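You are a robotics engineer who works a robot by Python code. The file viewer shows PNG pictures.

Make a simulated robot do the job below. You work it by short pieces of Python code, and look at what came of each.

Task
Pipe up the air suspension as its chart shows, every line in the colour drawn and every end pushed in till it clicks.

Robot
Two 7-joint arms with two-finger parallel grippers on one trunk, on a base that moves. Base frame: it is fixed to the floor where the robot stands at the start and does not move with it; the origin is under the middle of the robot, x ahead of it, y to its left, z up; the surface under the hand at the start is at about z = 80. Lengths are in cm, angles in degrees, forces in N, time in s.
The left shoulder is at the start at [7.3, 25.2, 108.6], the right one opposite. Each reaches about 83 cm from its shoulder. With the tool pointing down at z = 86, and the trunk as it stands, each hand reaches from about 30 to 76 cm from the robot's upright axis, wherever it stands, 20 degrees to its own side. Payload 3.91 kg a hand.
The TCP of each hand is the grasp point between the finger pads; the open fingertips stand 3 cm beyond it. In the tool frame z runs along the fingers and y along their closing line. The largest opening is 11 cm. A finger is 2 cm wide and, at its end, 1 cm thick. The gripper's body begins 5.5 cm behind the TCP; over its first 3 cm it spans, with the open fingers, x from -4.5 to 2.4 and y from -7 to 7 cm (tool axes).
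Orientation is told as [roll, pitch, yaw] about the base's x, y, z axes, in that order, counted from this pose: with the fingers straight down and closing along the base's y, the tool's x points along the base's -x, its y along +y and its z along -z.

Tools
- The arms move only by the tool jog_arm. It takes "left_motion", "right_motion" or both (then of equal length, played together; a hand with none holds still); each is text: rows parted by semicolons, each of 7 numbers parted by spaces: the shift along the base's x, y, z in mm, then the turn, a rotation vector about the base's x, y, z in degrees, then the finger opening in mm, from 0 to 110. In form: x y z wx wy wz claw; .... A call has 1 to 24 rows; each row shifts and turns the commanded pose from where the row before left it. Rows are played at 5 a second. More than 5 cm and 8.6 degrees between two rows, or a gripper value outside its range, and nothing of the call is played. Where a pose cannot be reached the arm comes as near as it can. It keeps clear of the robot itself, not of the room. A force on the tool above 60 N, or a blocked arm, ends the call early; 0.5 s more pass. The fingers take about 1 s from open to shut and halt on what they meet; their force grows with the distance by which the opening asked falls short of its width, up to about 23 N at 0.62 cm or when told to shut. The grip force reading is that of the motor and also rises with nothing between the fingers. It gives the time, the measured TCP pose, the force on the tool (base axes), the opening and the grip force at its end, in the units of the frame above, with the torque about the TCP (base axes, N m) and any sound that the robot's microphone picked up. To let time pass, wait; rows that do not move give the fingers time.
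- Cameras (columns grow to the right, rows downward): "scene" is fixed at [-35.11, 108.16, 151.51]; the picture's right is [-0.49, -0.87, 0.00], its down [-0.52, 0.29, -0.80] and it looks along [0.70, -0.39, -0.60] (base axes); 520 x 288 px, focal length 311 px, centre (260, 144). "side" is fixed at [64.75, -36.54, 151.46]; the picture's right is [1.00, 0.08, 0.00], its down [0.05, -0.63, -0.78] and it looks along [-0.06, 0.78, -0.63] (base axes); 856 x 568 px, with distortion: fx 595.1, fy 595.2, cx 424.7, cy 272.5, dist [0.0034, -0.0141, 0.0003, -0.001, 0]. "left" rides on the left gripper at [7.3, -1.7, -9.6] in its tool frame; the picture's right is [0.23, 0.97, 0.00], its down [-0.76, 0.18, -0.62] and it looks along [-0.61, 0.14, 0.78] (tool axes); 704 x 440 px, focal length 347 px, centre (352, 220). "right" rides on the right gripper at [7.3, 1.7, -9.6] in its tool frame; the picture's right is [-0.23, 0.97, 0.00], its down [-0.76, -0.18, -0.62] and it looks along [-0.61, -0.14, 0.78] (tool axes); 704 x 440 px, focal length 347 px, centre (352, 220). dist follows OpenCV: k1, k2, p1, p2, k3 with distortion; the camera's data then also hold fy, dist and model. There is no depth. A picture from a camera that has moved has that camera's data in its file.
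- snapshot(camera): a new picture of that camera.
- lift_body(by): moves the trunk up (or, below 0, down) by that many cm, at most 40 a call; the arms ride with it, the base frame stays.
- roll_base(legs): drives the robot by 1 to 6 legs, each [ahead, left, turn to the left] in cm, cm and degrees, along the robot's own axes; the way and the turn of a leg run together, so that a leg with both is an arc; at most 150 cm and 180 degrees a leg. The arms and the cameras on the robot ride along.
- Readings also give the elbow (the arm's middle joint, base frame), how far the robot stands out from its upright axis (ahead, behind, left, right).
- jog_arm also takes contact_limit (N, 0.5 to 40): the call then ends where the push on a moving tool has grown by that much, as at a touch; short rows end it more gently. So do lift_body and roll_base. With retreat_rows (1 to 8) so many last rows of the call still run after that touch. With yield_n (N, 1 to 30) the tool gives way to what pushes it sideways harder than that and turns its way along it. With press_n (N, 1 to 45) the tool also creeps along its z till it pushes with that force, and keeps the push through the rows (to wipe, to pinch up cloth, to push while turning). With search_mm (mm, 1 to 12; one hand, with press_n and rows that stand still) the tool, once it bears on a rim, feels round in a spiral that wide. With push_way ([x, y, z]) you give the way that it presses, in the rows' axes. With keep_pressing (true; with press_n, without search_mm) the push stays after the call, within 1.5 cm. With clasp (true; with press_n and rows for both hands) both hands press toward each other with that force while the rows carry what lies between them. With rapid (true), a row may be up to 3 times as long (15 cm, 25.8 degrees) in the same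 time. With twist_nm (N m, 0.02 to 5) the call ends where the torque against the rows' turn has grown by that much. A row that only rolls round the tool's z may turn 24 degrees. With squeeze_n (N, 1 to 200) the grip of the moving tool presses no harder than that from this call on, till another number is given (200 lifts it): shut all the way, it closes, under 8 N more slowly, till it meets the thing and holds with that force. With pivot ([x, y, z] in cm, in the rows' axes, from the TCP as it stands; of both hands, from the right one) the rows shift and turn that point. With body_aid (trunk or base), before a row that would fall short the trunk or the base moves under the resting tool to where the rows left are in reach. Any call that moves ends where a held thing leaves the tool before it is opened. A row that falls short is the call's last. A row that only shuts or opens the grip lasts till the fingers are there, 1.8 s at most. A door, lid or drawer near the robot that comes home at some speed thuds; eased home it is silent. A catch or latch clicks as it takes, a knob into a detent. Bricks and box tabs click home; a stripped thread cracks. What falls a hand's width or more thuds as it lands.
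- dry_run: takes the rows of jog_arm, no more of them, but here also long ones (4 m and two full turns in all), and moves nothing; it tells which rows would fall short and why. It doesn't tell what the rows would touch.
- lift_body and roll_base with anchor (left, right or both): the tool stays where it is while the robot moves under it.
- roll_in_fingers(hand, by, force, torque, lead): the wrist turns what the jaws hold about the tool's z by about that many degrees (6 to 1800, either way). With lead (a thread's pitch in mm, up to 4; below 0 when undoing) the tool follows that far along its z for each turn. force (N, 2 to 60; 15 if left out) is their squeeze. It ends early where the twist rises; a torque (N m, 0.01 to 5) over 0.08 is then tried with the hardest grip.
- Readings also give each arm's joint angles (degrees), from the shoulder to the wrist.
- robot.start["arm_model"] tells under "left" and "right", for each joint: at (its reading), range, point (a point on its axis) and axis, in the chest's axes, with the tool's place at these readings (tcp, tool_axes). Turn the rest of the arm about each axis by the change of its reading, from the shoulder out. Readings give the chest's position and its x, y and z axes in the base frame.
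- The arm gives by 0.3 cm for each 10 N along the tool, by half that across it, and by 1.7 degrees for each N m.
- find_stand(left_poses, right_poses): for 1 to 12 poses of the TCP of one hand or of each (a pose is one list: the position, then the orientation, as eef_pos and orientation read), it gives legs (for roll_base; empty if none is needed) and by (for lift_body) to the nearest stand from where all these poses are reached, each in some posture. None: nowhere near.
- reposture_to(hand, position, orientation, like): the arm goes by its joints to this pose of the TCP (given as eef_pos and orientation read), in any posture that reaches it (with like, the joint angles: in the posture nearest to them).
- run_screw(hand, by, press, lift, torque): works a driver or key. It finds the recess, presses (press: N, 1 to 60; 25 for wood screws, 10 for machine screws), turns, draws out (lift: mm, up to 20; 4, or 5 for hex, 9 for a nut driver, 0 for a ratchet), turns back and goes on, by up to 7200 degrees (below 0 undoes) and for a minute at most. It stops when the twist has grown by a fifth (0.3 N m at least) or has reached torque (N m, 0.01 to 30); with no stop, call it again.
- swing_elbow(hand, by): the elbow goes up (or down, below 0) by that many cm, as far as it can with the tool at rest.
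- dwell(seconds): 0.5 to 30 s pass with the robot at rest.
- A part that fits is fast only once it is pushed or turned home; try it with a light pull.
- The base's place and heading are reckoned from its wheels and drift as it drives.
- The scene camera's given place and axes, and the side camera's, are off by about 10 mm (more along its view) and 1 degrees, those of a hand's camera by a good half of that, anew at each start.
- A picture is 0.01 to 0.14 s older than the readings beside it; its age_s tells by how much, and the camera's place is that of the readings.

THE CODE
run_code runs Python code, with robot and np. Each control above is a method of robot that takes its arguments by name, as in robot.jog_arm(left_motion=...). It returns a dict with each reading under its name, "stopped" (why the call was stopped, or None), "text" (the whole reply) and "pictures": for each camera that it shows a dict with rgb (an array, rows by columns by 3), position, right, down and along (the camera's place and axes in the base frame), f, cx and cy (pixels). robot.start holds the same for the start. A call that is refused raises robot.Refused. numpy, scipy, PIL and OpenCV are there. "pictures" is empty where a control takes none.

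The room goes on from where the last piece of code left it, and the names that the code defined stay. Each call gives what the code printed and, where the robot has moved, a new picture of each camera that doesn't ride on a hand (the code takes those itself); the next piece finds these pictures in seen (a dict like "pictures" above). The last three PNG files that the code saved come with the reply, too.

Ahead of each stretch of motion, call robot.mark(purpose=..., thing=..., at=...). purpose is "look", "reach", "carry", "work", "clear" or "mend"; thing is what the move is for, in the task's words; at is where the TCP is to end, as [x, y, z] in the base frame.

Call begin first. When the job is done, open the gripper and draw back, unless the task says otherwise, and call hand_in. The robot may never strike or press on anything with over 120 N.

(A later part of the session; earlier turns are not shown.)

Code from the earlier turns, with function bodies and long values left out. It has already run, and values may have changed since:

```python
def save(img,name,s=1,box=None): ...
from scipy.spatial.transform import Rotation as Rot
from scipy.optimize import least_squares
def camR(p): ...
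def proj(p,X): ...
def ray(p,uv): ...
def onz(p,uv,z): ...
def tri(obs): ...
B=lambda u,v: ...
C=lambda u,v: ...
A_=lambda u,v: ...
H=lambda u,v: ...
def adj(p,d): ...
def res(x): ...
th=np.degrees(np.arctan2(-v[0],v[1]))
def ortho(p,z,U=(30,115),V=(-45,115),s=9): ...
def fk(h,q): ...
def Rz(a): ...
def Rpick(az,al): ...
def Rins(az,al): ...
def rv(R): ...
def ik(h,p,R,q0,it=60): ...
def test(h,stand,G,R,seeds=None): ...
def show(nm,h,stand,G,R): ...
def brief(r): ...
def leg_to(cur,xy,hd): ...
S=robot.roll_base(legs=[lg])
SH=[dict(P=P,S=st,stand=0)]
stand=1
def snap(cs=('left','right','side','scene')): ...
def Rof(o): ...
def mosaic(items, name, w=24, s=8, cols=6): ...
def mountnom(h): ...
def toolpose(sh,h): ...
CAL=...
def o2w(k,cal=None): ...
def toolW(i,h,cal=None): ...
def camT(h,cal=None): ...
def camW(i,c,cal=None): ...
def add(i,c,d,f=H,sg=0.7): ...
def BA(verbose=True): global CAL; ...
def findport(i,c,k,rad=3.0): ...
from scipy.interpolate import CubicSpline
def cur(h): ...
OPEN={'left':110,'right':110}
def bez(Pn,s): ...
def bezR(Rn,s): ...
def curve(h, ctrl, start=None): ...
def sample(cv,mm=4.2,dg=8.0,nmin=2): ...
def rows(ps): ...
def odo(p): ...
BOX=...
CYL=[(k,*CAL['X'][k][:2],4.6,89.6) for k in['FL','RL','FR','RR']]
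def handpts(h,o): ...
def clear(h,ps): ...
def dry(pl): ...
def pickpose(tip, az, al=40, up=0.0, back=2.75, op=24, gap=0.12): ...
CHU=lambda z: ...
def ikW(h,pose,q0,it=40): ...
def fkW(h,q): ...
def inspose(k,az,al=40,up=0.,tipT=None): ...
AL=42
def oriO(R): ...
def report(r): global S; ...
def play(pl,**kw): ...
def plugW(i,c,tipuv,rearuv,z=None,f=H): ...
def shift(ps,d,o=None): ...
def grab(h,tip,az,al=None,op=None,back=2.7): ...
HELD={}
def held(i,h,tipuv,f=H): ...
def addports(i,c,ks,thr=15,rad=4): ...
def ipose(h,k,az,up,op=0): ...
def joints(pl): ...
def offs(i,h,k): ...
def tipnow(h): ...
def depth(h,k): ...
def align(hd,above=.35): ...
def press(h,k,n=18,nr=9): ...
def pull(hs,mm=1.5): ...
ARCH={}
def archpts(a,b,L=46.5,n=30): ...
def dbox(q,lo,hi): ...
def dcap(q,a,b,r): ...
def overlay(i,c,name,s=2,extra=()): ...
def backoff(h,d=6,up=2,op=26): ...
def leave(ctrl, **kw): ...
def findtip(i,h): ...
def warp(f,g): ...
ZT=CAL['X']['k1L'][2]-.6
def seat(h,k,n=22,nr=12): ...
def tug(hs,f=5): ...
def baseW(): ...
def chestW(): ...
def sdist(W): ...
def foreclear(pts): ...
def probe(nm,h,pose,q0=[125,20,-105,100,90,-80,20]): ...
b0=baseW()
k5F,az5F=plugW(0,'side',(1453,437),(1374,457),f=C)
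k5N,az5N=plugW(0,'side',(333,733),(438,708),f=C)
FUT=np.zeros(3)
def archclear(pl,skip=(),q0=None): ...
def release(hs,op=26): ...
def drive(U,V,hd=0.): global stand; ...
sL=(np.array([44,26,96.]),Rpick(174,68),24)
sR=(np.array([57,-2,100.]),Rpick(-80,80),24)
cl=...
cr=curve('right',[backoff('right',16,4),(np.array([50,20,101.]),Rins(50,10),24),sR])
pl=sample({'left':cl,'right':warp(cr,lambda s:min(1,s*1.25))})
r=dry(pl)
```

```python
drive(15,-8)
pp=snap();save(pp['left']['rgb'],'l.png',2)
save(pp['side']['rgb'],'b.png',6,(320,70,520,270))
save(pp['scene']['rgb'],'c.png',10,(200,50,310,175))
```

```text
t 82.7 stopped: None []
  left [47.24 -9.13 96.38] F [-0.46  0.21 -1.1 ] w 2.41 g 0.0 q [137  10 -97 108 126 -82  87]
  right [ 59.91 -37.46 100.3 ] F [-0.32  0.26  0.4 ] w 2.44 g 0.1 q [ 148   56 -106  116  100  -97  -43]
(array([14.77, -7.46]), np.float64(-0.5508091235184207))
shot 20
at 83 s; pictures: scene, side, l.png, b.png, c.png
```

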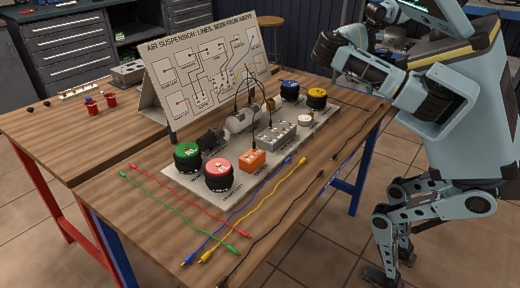

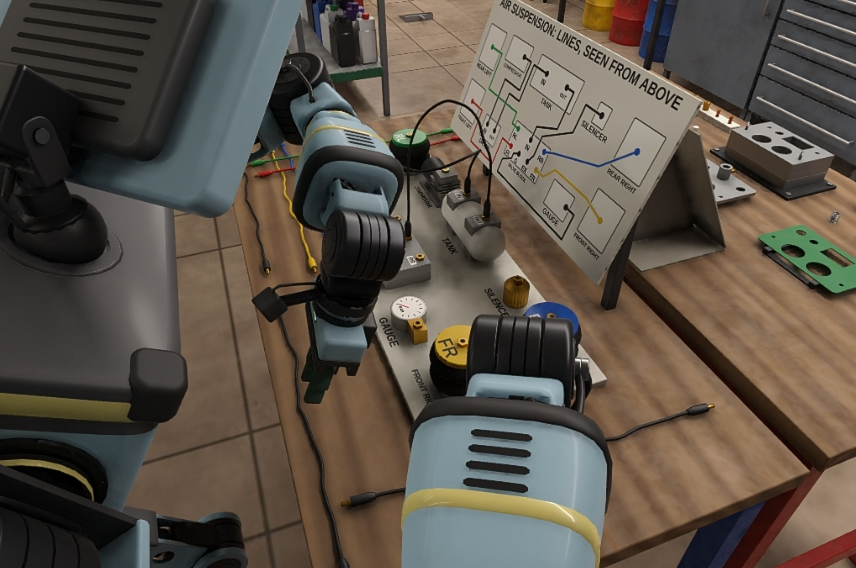

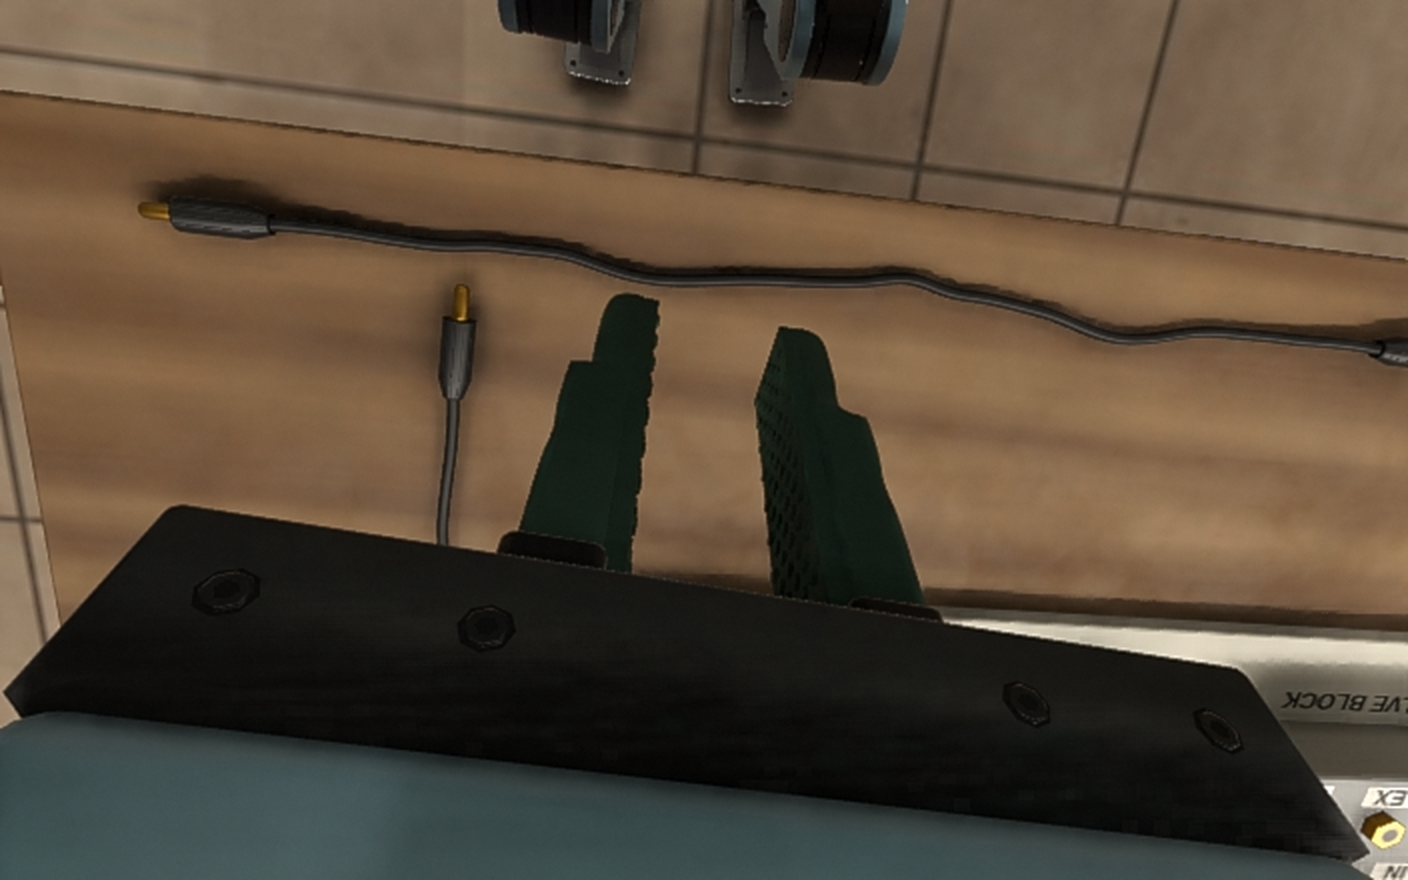

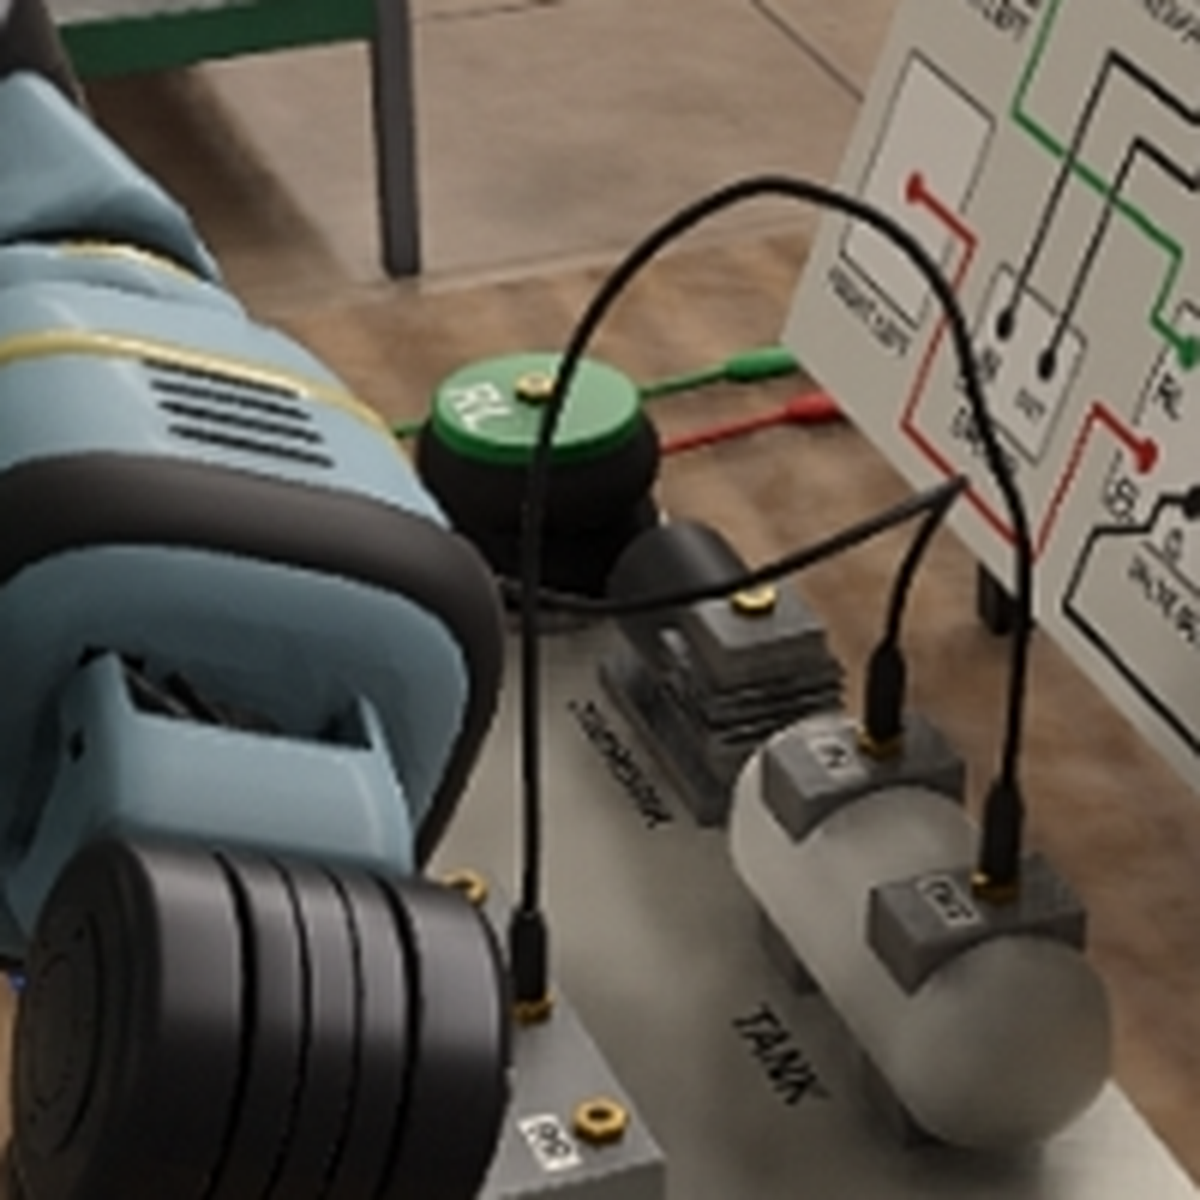

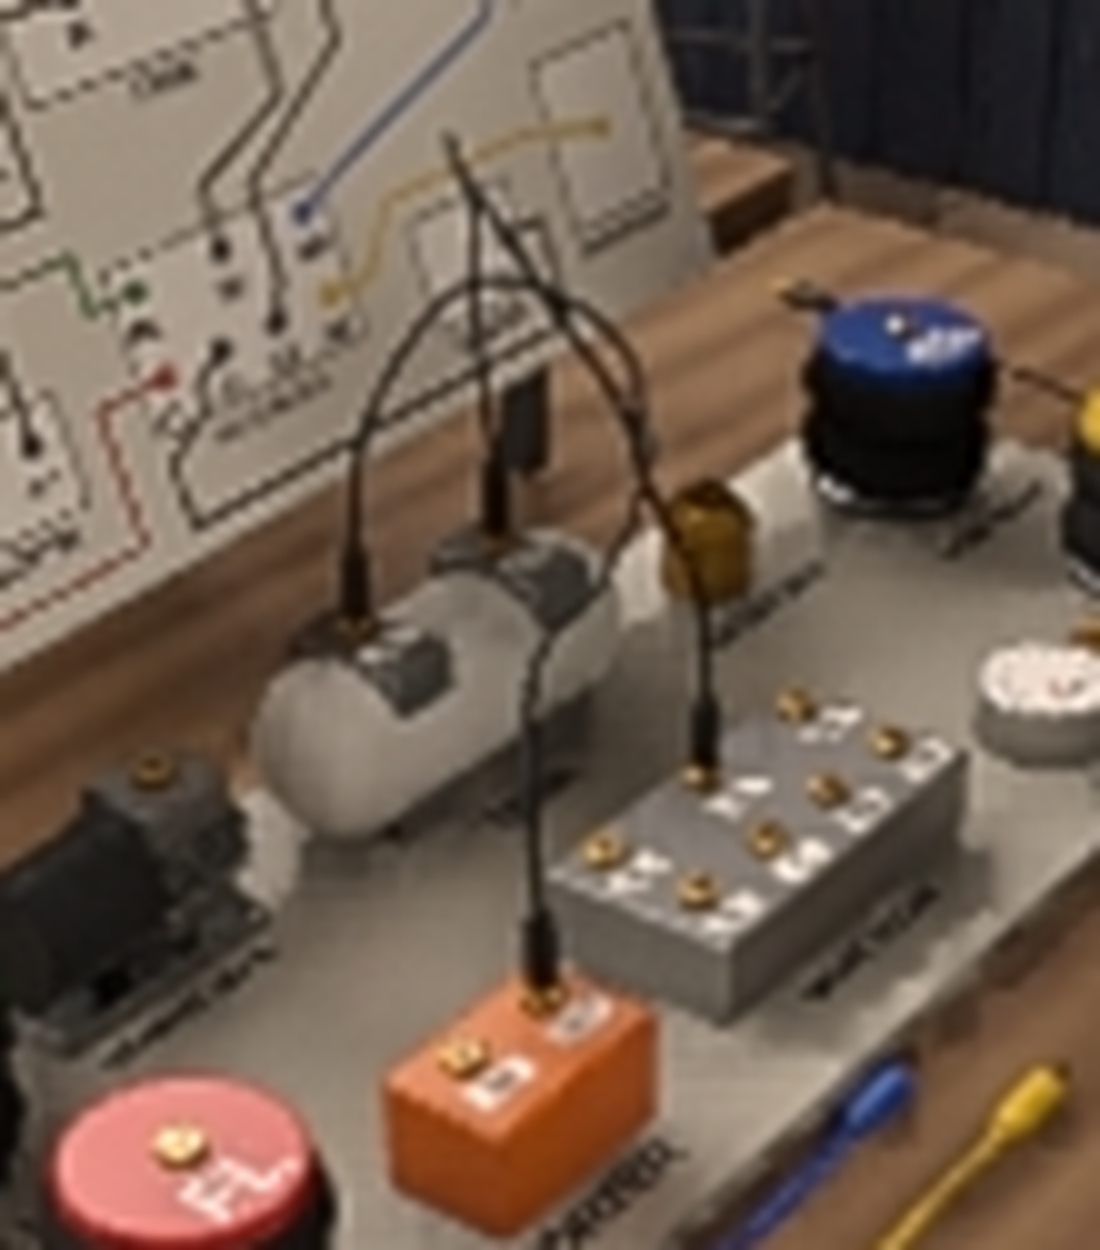

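```python
add(20,'left',dict(k5N=(462,285),k3R=(138,209),vEX=(1386,835)));BA()
k5N,az5N=plugW(20,'left',(462,285),(454,399))
def pickpose(tip,az,al=42,up=0.,back=None,op=24,gap=0.08):
    if back is None: back=2.7+(al-42)*0.027
    R=Rpick(az,al);d=Rz(az)[:,0];Ac=np.array([tip[0],tip[1],ZT+gap+up])-(back-0.1)*d
    return Ac-R@np.array([-.95,0,3]),R,op
def grab(h,tip,az,al=None,gap=.03):
    g=pickpose(tip,az,al or AL,op=OPEN[h],gap=gap)
    ps=sample({h:curve(h,[(g[0]+[0,0,1.],g[1],g[2]),g])},mm=1.3)[h]
    ps+=[g,shift(g,[0,0,0],0)]
    return play({h:ps})
ZT=CAL['X']['k1L'][2]-.6
hL=pickpose(k5N,az5N,54,up=3,op=24)
pl=sample({'left':curve('left',[shift(hL,[0,1,6]),hL])},mm=3.5)
r=dry(pl);archclear(pl)
print(np.linalg.norm(ikW('left',hL,S['left_joint angles'])[3][5]-fkW('right',S['right_joint angles'])[2][5]))
```

```text
rms 0.52 fg [0.98 2.95 0.1 ]
left [ 0.24 -0.12 -0.59  0.36  0.73  0.19] [0.03 0.02 0.05 0.07 0.11 0.07]
right [ 0.04 -0.2  -0.14 -0.41 -0.24 -0.63] [0.03 0.03 0.04 0.08 0.1  0.07]
stand 1 [ 0.15  0.85 -0.05  0.12] [0.06 0.06 0.04 0.09]
stand 2 [-0.1   0.31 -0.01  0.4 ] [0.13 0.11 0.05 0.16]
out: []
plug [ 46.61 -18.1   80.7 ] len 4.55 az 176.8
left 5 rows {'fing': (3.2, 'table', 5), 'body': (6.6, 'FR', 5), 'cam': (17.5, 'table', 5), 'wrist': (9.2, 'FR', 5)}
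every row is in reach
left q [112  -5 -92  77 117 -94  80] margin (18, 5) q2max 11 err 0.0 fore (5.7, 'FR', 5) {}
23.740566932030287
at 83 s; pictures: scene, side
```

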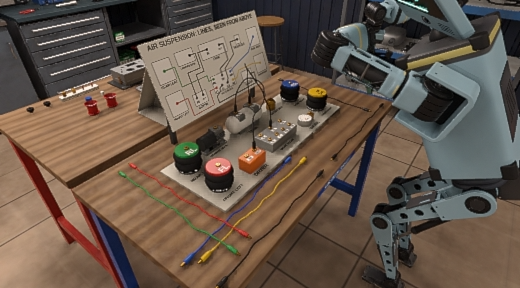

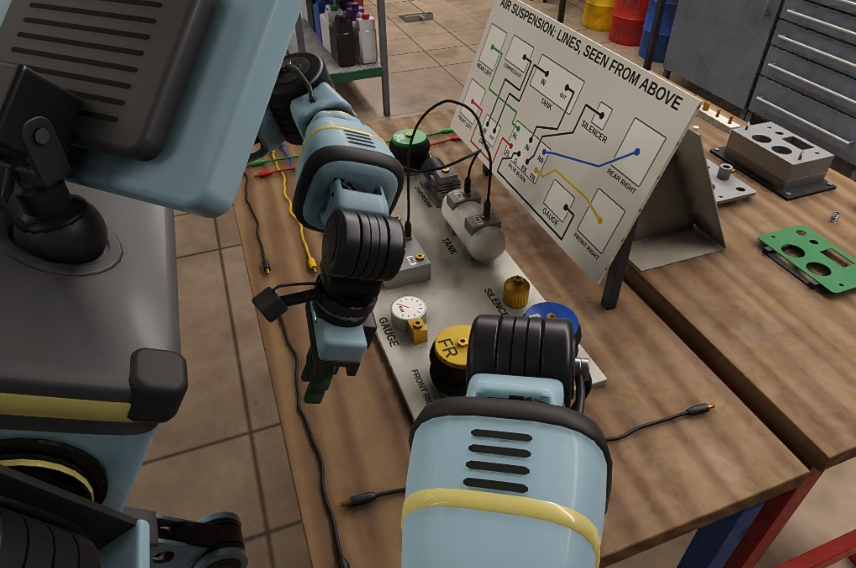

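```python
play(pl);pp=snap();save(pp['left']['rgb'],'l.png',2)
print(foreclear(fkW('left',S['left_joint angles'])[2]))
```

```text
t 84.2 stopped: None ["left joints allow a turn about the tool's z of: [250.0, -100.0]"]
  left [ 50.59 -18.48  86.12] F [ 0.21  0.23 -0.4 ] w 2.41 g 0.1 q [ 121   -6 -103   76  129  -86   74]
  right [ 60.11 -38.15 100.28] F [ 0.05  0.85 -0.3 ] w 2.44 g 0.1 q [ 149   56 -105  116  101  -98  -43]
shot 21
(7.2, 'FR')
at 84 s; pictures: scene, side, l.png
```

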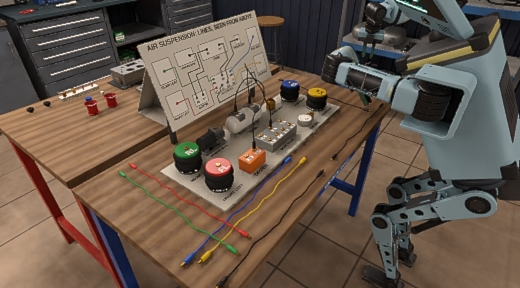

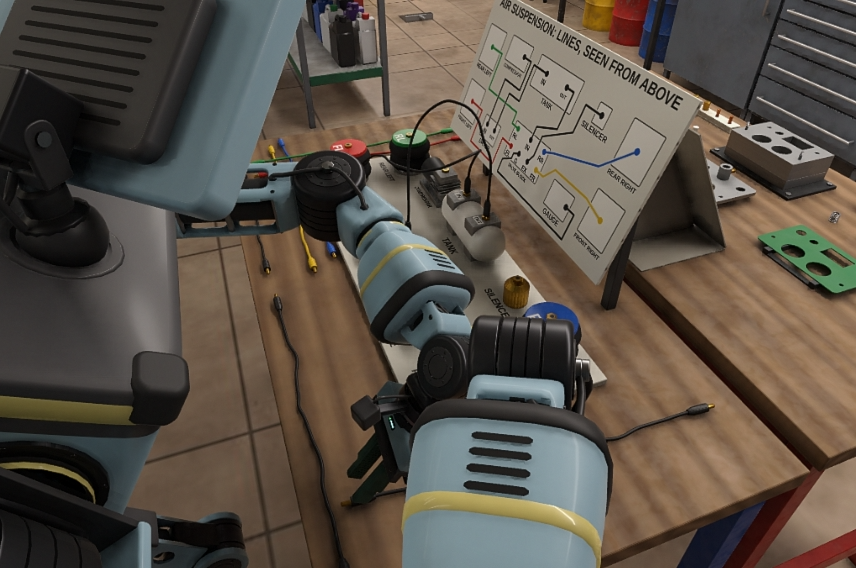

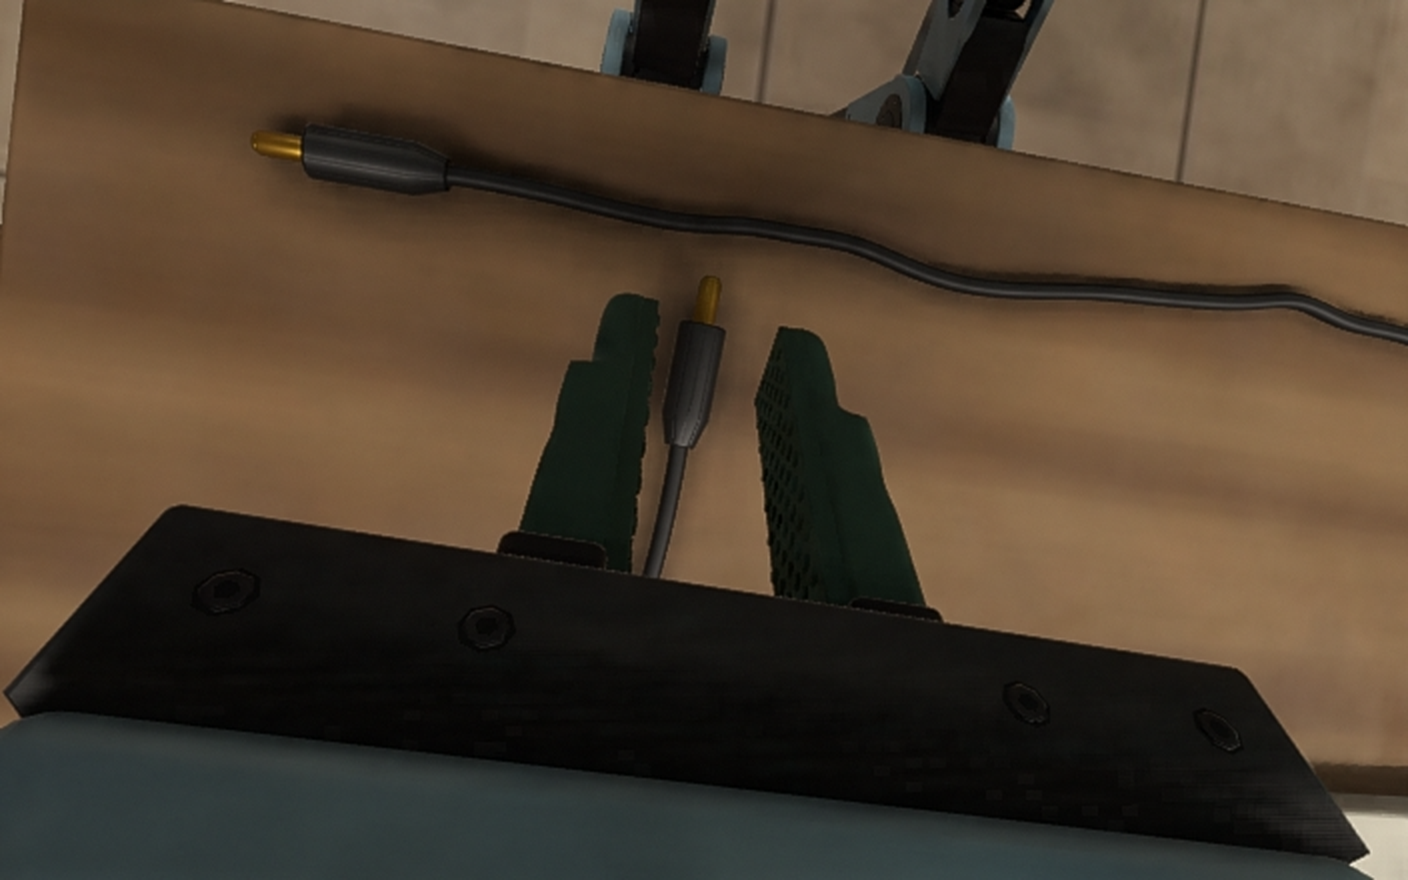

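```python
add(21,'left',dict(k5N=(712,275),k3R=(251,142)));BA(False)
k5N,az5N=plugW(21,'left',(712,275),(679,446))
grab('left',k5N,az5N,54)
pp=snap(['left']);save(pp['left']['rgb'],'l.png',2)
c=cur('left');hold=(np.array([53,-8.,92]),Rpick(168,90),0)
hR=pickpose(k5F+[-.5,.3,0],az5F-6,AL,up=4,op=26)
pl=sample({'left':warp(curve('left',[shift(c,[0,0,6],0),hold]),lambda s:min(1,s*1.8)),'right':curve('right',[(np.array([75,-36,100.]),Rpick(-45,60),26),shift(hR,[-2,-3,7]),hR])})
r=dry(pl);archclear(pl)
print([round(np.linalg.norm(a[0]-b[0])) for a,b in zip(pl['left'],pl['right'])])
robot.mark(purpose='reach',thing='far end of the black line for the silencer',at=odo(hR[0]-[0,0,4]))
if 'every row' in r['text'] and S['left_gripper_width']>1.0:
    play(pl);pp=snap();save(pp['right']['rgb'],'r.png',2)
```

```text
plug [ 46.58 -18.1   80.71] len 4.55 az 176.3
t 85.8 stopped: None ["left joints allow a turn about the tool's z of: [250.0, -110.0]"]
  left [ 50.57 -18.39  83.18] F [-0.31  0.03  0.1 ] w 1.17 g 23.2 q [ 118   -7 -105   75  126  -84   72]
  right [ 60.17 -38.1  100.23] F [0.08 0.18 0.1 ] w 2.44 g 0.1 q [ 148   56 -106  116  100  -97  -43]
shot 22
left 13 rows {'fing': (0.2, 'table', 0), 'body': (4.5, 'board', 0), 'cam': (14.5, 'table', 0), 'wrist': (7.0, 'FR', 0)}
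right 13 rows {'fing': (4.2, 'table', 13), 'body': (4.8, 'RR', 13), 'cam': (15.3, 'chart', 13), 'wrist': (6.4, 'RR', 13)}
every row is in reach
left q [128  15 -93 114  96 -86  87] margin (17, 0) q2max 15 err 0.0 fore (4.1, 'FR', 0) {}
right q [ 111   -1  -87   28   45  -49 -124] margin (13, 1) q2max 57 err 0.0 fore (8.7, 'RR', 13) {}
[28, 28, 28, 29, 30, 31, 33, 36, 38, 40, 41, 43, 45, 46]
t 89.1 stopped: None ["left joints allow a turn about the tool's z of: [260.0, -100.0]", "right joints allow a turn about the tool's z of: [300.0, -50.0]"]
  left [52.87 -7.92 91.94] F [ 0.2  -0.53 -0.7 ] w 1.17 g 22.8 q [ 140   14 -105  115  104  -73   85]
  right [ 96.81 -20.87  86.88] F [ 0.03  0.31 -0.3 ] w 2.56 g 0.1 q [ 117   -1 -112   28   65  -44 -119]
shot 23
at 89 s; pictures: scene, side, l.png, r.png
```

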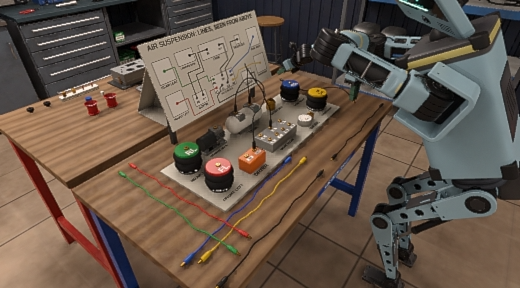

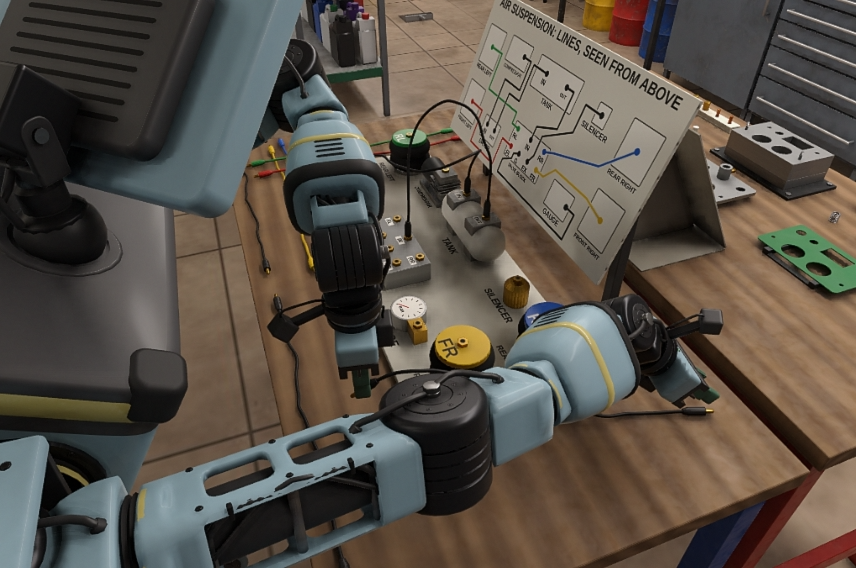

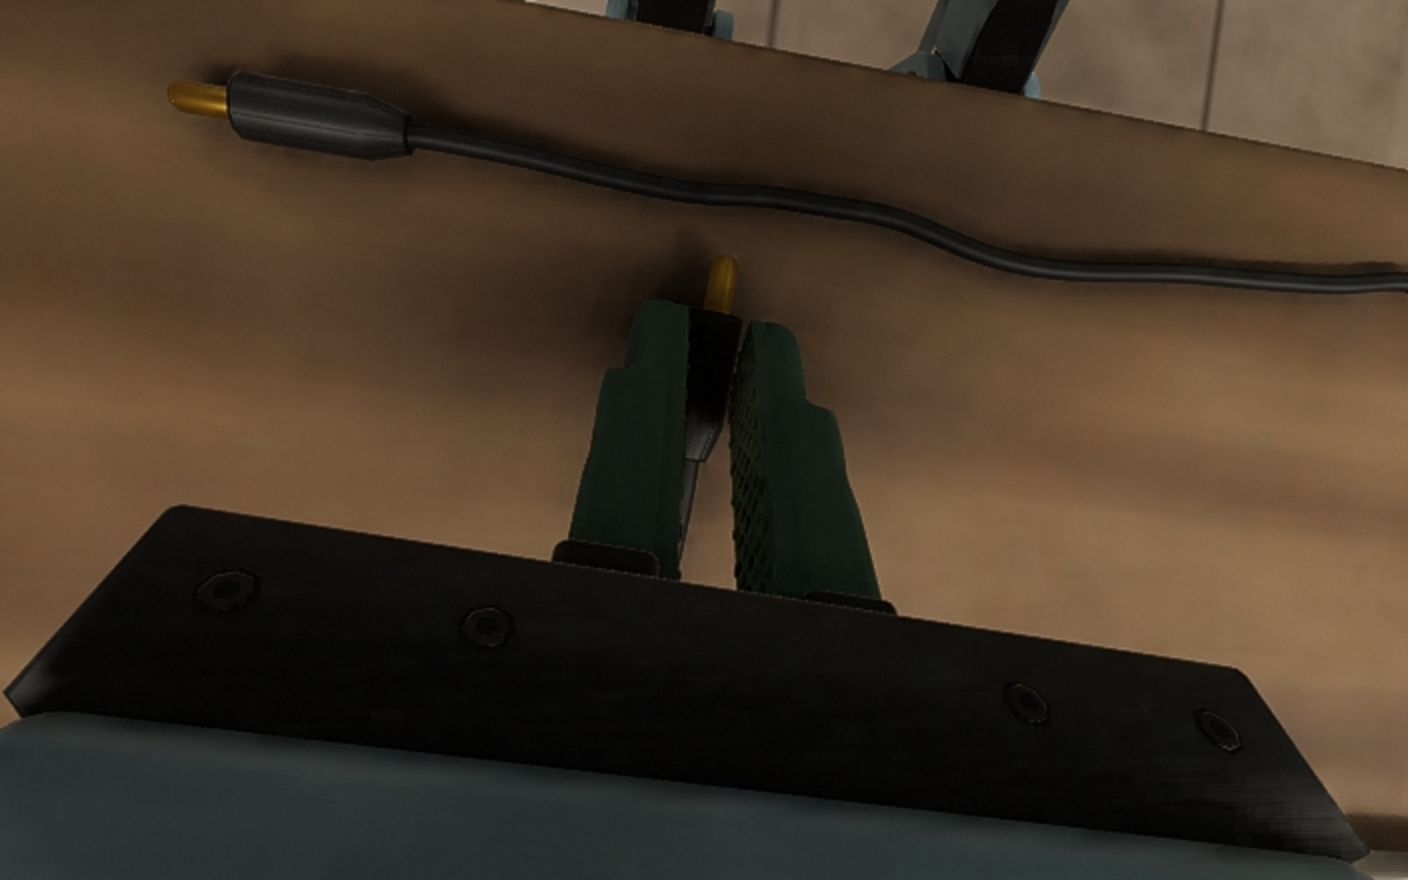

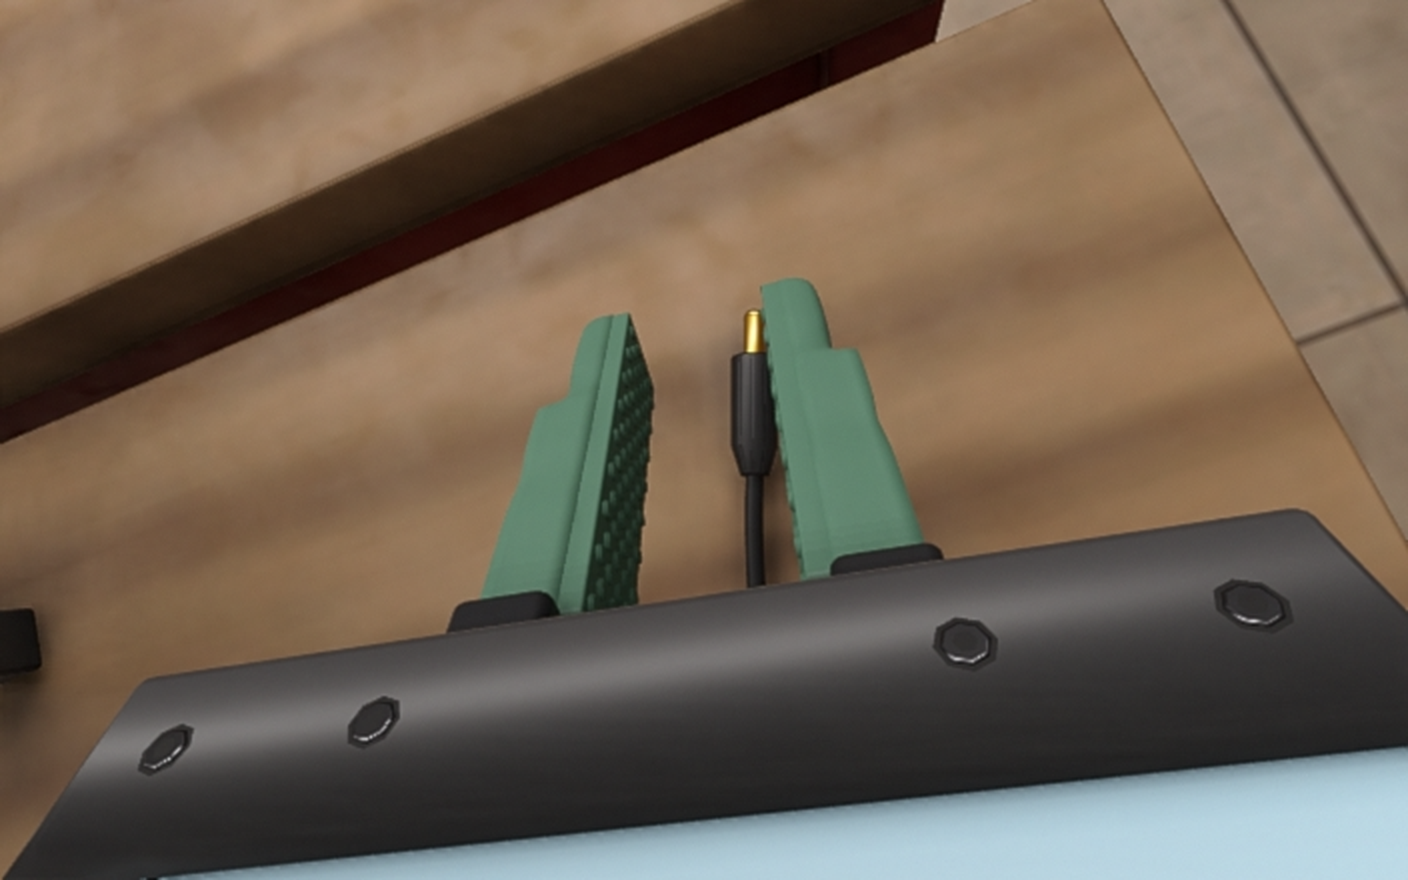

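```python
held(22,'left',(726,256))
tipF,azF=plugW(23,'right',(753,310),(755,474))
g=pickpose(tipF,azF,AL,op=26,gap=.03)
pl=sample({'right':curve('right',[shift(g,[0,0,3]),g])},mm=1.3)
r=dry(pl);archclear(pl)
c=clear('right',pl['right'])
if 'every row' in r['text'] and min(c['body'][0],c['wrist'][0])>1.5:
    ps=pl['right']+[g,shift(g,[0,0,0],0)];play({'right':ps})
    pp=snap();save(pp['right']['rgb'],'r.png',2)
```

```text
held left [ 1.7  -0.04  4.24] [ 0.81 -0.    0.59]
plug [100.74 -22.71  80.71] len 4.49 az -19.6
right 5 rows {'fing': (0.1, 'table', 5), 'body': (3.2, 'table', 5), 'cam': (13.6, 'RR', 5), 'wrist': (2.3, 'RR', 5)}
right hand would fall short: row 3, 4 (row 3: the arm is stretched; short by 0.9 cm and 1.0 degrees; the last pose is in reach with the trunk moved by -5.0 cm; with body_aid the robot looks for a place from which the rows are in reach)
right q [ 109   -5  -95   22   45  -50 -112] margin (5, 4) q2max 0 err 1.7 fore (4.6, 'RR', 5) {}
at 89 s; pictures: scene, side
```

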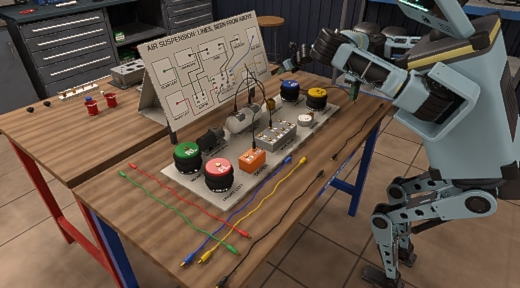

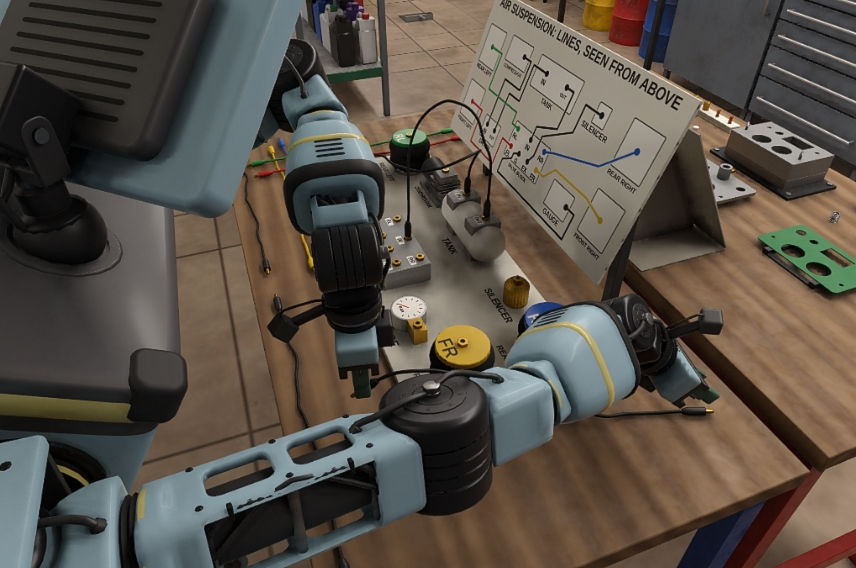

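```python
ctr=tipF-2.6*Rz(azF)[:,0];az2=-13.;tip2=ctr+2.6*Rz(az2)[:,0]
g=pickpose(tip2,az2,38,op=26,gap=.03)
pl=sample({'right':curve('right',[shift(g,[0,0,2.5]),g])},mm=1.3)
r=dry(pl);archclear(pl)
c=clear('right',pl['right'])
if 'every row' in r['text'] and min(c['body'][0],c['wrist'][0])>1.5:
    ps=pl['right']+[g,shift(g,[0,0,0],0)];play({'right':ps})
    pp=snap();save(pp['right']['rgb'],'r.png',2)
```

```text
right 5 rows {'fing': (0.1, 'table', 5), 'body': (2.3, 'board', 5), 'cam': (13.1, 'RR', 5), 'wrist': (2.4, 'RR', 5)}
every row is in reach
right q [ 107   -2  -89   26   36  -45 -115] margin (21, 5) q2max 0 err 0.0 fore (5.1, 'RR', 5) {}
t 90.9 stopped: None ["right joints allow a turn about the tool's z of: [290.0, -60.0]"]
  left [52.87 -7.92 91.89] F [-0.03  0.67  0.6 ] w 1.17 g 23.0 q [ 140   14 -105  115  104  -73   85]
  right [ 96.68 -21.69  82.78] F [-0.58 -1.05 -0.1 ] w 1.14 g 23.3 q [ 113   -2 -115   28   57  -40 -108]
shot 24
at 91 s; pictures: scene, side, r.png
```

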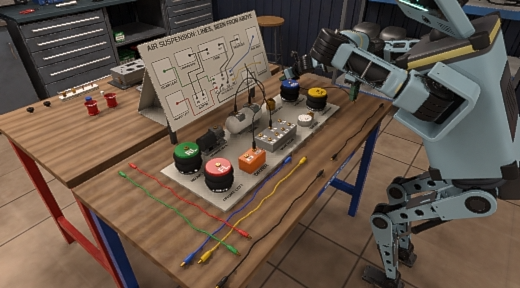

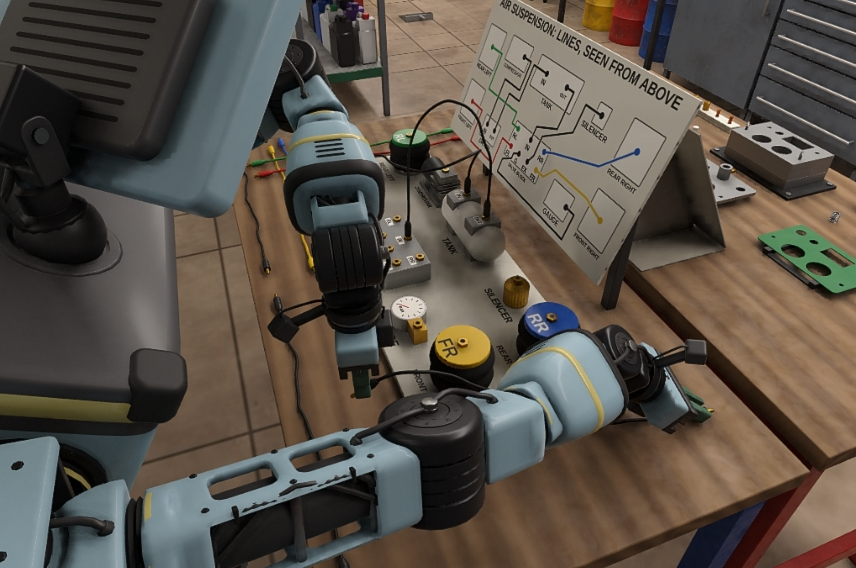

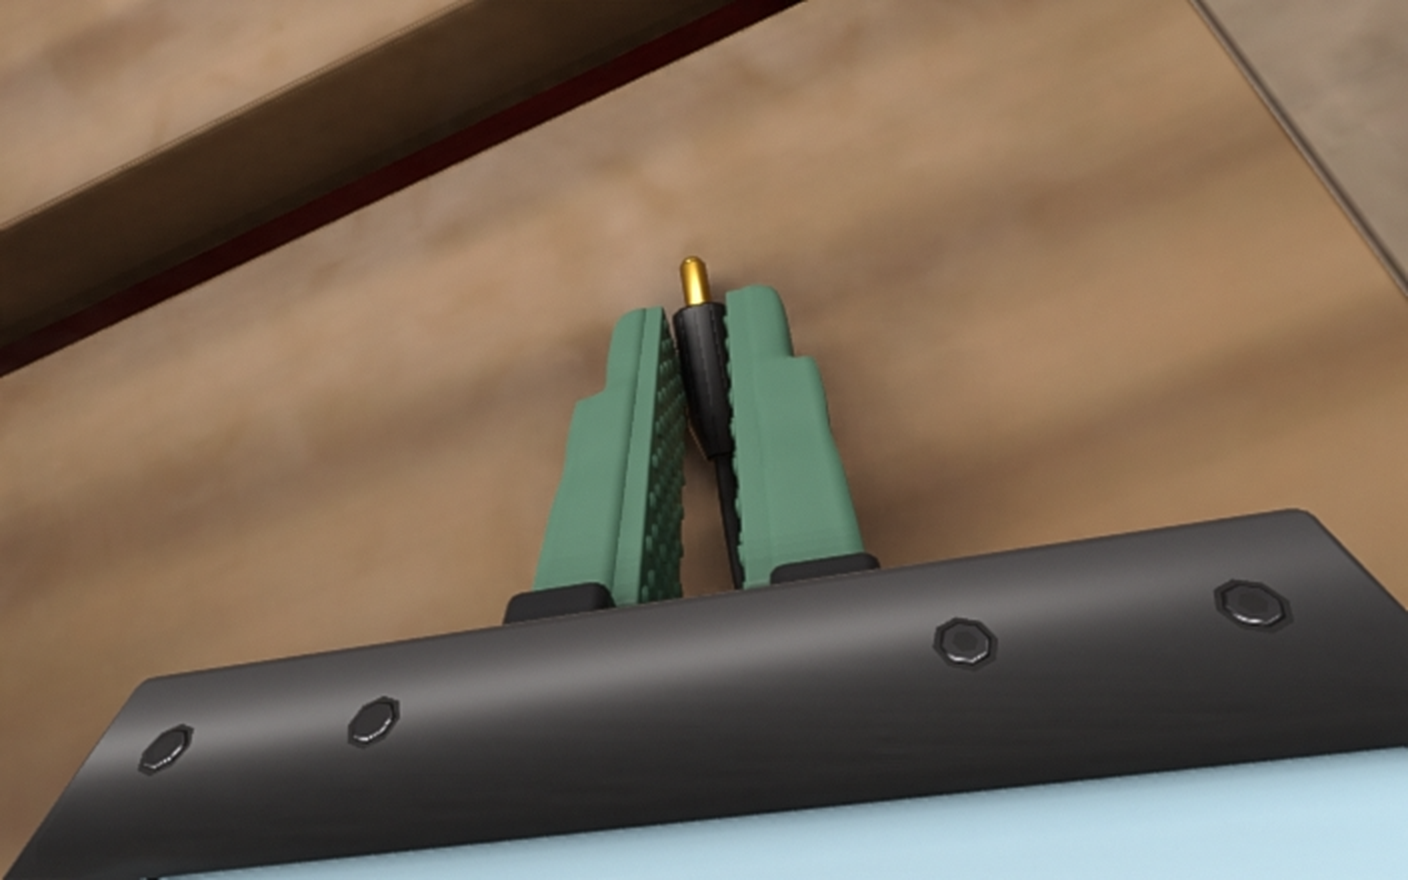

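```python
held(24,'right',(692,256))
# second arch as it really stands, from the two fixed cameras
def fitarch(a,b,obs,init=None):
    p0,p1=CAL['X'][a]+[0,0,3.3],CAL['X'][b]+[0,0,3.3];W0=archpts(a,b,n=7)[1:-1] if init is None else init
    def mk(x):
        K=np.vstack([p0,x.reshape(-1,3),p1]);cs_=CubicSpline(np.linspace(0,1,len(K)),K,bc_type=((1,[0,0,46.]),(1,[0,0,-46.])));return cs_(np.linspace(0,1,120))
    def f(x):
        W=mk(x);r=[]
        for q,uvs in obs:
            pr=proj(q,W);r+=[np.linalg.norm(pr-np.array(u),axis=1).min() for u in uvs]
        sg=np.linalg.norm(np.diff(W,axis=0),axis=1)
        return np.r_[r,(sg-46.5/119)*10,np.diff(W,2,axis=0).ravel()*3]
    s=least_squares(f,W0[1:-1].ravel());W=mk(s.x)[::4];print(np.round(s.cost,1));return np.vstack([CAL['X'][a]+[0,0,1.5],W,CAL['X'][b]+[0,0,1.5]])
sd=[(320+u/6,70+v/6) for u,v in [(895,610),(925,530),(960,485),(880,525),(760,572),(620,605),(500,585)]]+[(388,157),(378,155),(368,160)]
sc=[(200+u/10,50+v/10) for u,v in [(360,450),(400,340),(490,280),(590,320),(640,420),(635,520),(590,590),(540,660),(532,780)]]
X_=CAL['X'];ini=np.array([X_['dOUT']+[0,0,3.3],[67,43,97],[70,38,100],[74,31,100],[80,26,102],[85,29,100],X_['tIN']+[0,0,3.3]])
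ARCH['A2']=fitarch('dOUT','tIN',[(camW(20,'side'),sd),(camW(20,'scene'),sc)],ini);print(ARCH['A2'][::2])
disp=np.r_[np.array([11,12])-baseW()[0],0]
eR=shift(ipose('right','sil',15,10),-disp);eL=shift(ipose('left','vEX',-10,9),-disp)
cL=cur('left');cR=cur('right')
pl=sample({'left':curve('left',[(cL[0]+[1,0,10],cL[1],0),(eL[0]+[-8,-4,6],Rins(-10,25),0),eL]),
  'right':curve('right',[(cR[0]+[-1,0,18],Rpick(-35,48),0),(np.array([90,-22,105.]),Rpick(-95,85),0),(eR[0]+[0,-4,3],Rins(45,25),0),eR])},mm=3.6,dg=7.8)
dry(pl);archclear(pl);print([round(np.linalg.norm(a[0]-b[0])) for a,b in zip(pl['left'],pl['right'])])
FUT=disp;archclear({'left':[shift(eL,disp),ipose('left','vEX',-10,-1.3)],'right':[shift(eR,disp),ipose('right','sil',15,-1.3)]},q0={h:np.array([120,20,-95,90,60,-60,50]) for h in['left','right']});FUT=np.zeros(3)
print(clear('right',[ipose('right','sil',15,-1.3)]),clear('left',[ipose('left','vEX',-10,-1.3)]))
```

```text
held right [ 1.13 -0.02  4.73] [ 0.62 -0.    0.79]
4.2
[[ 66.63  43.63  88.31]
 [ 66.81  43.49  91.64]
 [ 67.91  42.42  94.43]
 [ 69.31  40.42  96.48]
 [ 70.33  37.72  97.5 ]
 [ 71.12  34.66  97.86]
 [ 71.96  31.64  98.08]
 [ 73.13  28.89  98.52]
 [ 74.88  26.5   99.37]
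 [ 77.32  24.63 100.65]
 [ 80.09  23.8  101.78]
 [ 82.78  24.51 102.1 ]
 [ 84.9   26.51 101.36]
 [ 85.91  28.86  99.66]
 [ 85.67  30.76  97.17]
 [ 85.09  31.79  94.22]]
left 23 rows {'fing': (7.7, 'FR', 23), 'body': (9.7, 'FR', 0), 'cam': (12.3, 'FR', 23), 'wrist': (15.9, 'FR', 0)}
right 23 rows {'fing': (0.1, 'table', 0), 'body': (2.4, 'board', 0), 'cam': (12.7, 'FR', 23), 'wrist': (2.8, 'RR', 0)}
right hand would fall short: row 4, 5, 6, 7, 8, 9, 10, 11, 13 (row 4: the arm is stretched; short by 2.1 cm and 7.0 degrees; another posture of the arm reaches the last pose; with body_aid the robot looks for a place from which the rows are in reach)
left q [118  45 -85 131  38 -81  79] margin (13, 22) q2max 45 err 0.0 fore (18.0, 'FR', 0) {}
right q [ 131  -10  -83   44   61 -106 -172] margin (0, 17) q2max 0 err 157.9 fore (5.5, 'RR', 0) {}
[47, 46, 46, 45, 44, 43, 42, 41, 40, 39, 39, 38, 37, 36, 35, 34, 33, 32, 31, 29, 28, 27, 26, 25]
left q [108  45 -94 128  21 -75  85] margin (13, 0) q2max 45 err 0.0 fore (12.7, 'table', 1) {'A1': (3.5, 'fing', 1), 'A2': (5.6, 'fing', 0)}
right q [115  14 -88  69  58 -60  47] margin (37, 0) q2max 14 err 0.0 fore (7.2, 'FR', 1) {}
{'fing': (0.3, 'sil', 0), 'body': (3.1, 'RR', 0), 'cam': (4.9, 'FR', 0), 'wrist': (8.3, 'FR', 0)} {'fing': (0.2, 'valve', 0), 'body': (5.8, 'valve', 0), 'cam': (5.3, 'table', 0), 'wrist': (11.8, 'table', 0)}
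at 91 s; pictures: scene, side
```

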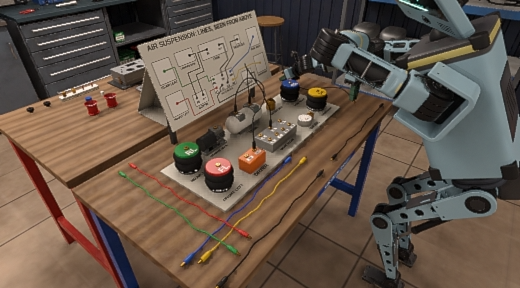

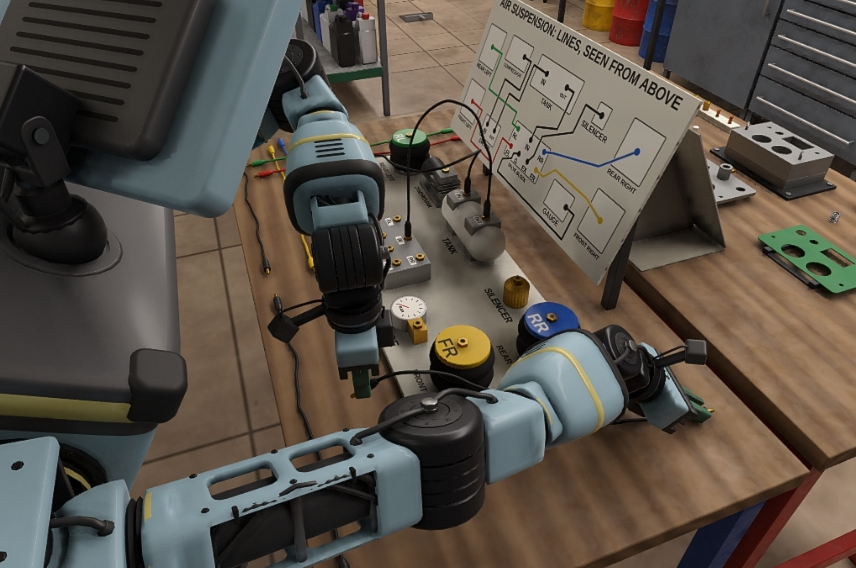

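```python
def Rt(az,tilt,roll): return Rins(az,tilt)@Rz(roll)
def curveP(h,a0,ctrl):
    # orientation by (azimuth, tilt, roll); a0 describes the present pose
    c=cur(h);dR0=rv(c[1]@Rt(*a0).T);assert np.linalg.norm(dR0)<.1,np.degrees(dR0)
    Pn=[c[0]]+[x[0] for x in ctrl];An=[a0]+[x[1] for x in ctrl];On=[c[2]]+[x[2] for x in ctrl]
    return lambda s:(bez(Pn,s),Rot.from_rotvec(dR0*(1-s)).as_matrix()@Rt(*bez(An,s)),float(bez(On,s)))
def alof(h): d=HELD[h]['d'];return float(np.degrees(np.arctan2(d[0],d[2])))
pl=sample({'left':curve('left',[(cL[0]+[1,0,10],cL[1],0),(eL[0]+[-8,-4,6],Rins(-10,25),0),eL]),
  'right':curveP('right',(-13,52,-180),[(cR[0]+[-2,0,20],(-10,52,-165),0),(np.array([89,-21,104.]),(5,45,-60),0),(eR[0],(15,alof('right'),0),0)])},mm=3.6,dg=8.2)
r=dry(pl);archclear(pl);print([round(np.linalg.norm(a[0]-b[0])) for a,b in zip(pl['left'],pl['right'])])
robot.mark(purpose='carry',thing='black line to the silencer and valve block EX',at=odo(ipose('right','sil',15,0)[0]))
if 'every row' in r['text']:
    play(pl);pp=snap();save(pp['side']['rgb'],'a.png',3,(280,100,700,480))
```

```text
left 22 rows {'fing': (7.7, 'FR', 22), 'body': (9.7, 'FR', 0), 'cam': (12.3, 'FR', 22), 'wrist': (15.9, 'FR', 0)}
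right 22 rows {'fing': (0.1, 'table', 0), 'body': (2.4, 'board', 0), 'cam': (12.7, 'FR', 22), 'wrist': (2.8, 'RR', 0)}
every row is in reach
left q [118  45 -85 131  38 -81  79] margin (13, 20) q2max 45 err 0.0 fore (18.0, 'FR', 0) {}
right q [113  10 -63  68  50 -80  35] margin (22, 0) q2max 14 err 0.0 fore (5.5, 'RR', 0) {}
[47, 46, 45, 44, 43, 42, 41, 40, 39, 39, 38, 37, 36, 35, 34, 33, 32, 31, 30, 29, 28, 26, 25]
t 96.0 stopped: None ["left joints allow a turn about the tool's z of: [290.0, -180.0]", "right joints allow a turn about the tool's z of: [170.0, -210.0]"]
  left [68.11  5.4  98.73] F [ 1.04 -0.14 -1.2 ] w 1.17 g 23.3 q [ 141   43 -110  131   41  -69   93]
  right [ 86.09 -12.4  100.76] F [-1.24 -0.32 -0.9 ] w 1.17 g 22.8 q [122  14 -80  69  63 -70  42]
shot 25
at 96 s; pictures: scene, side, a.png
```

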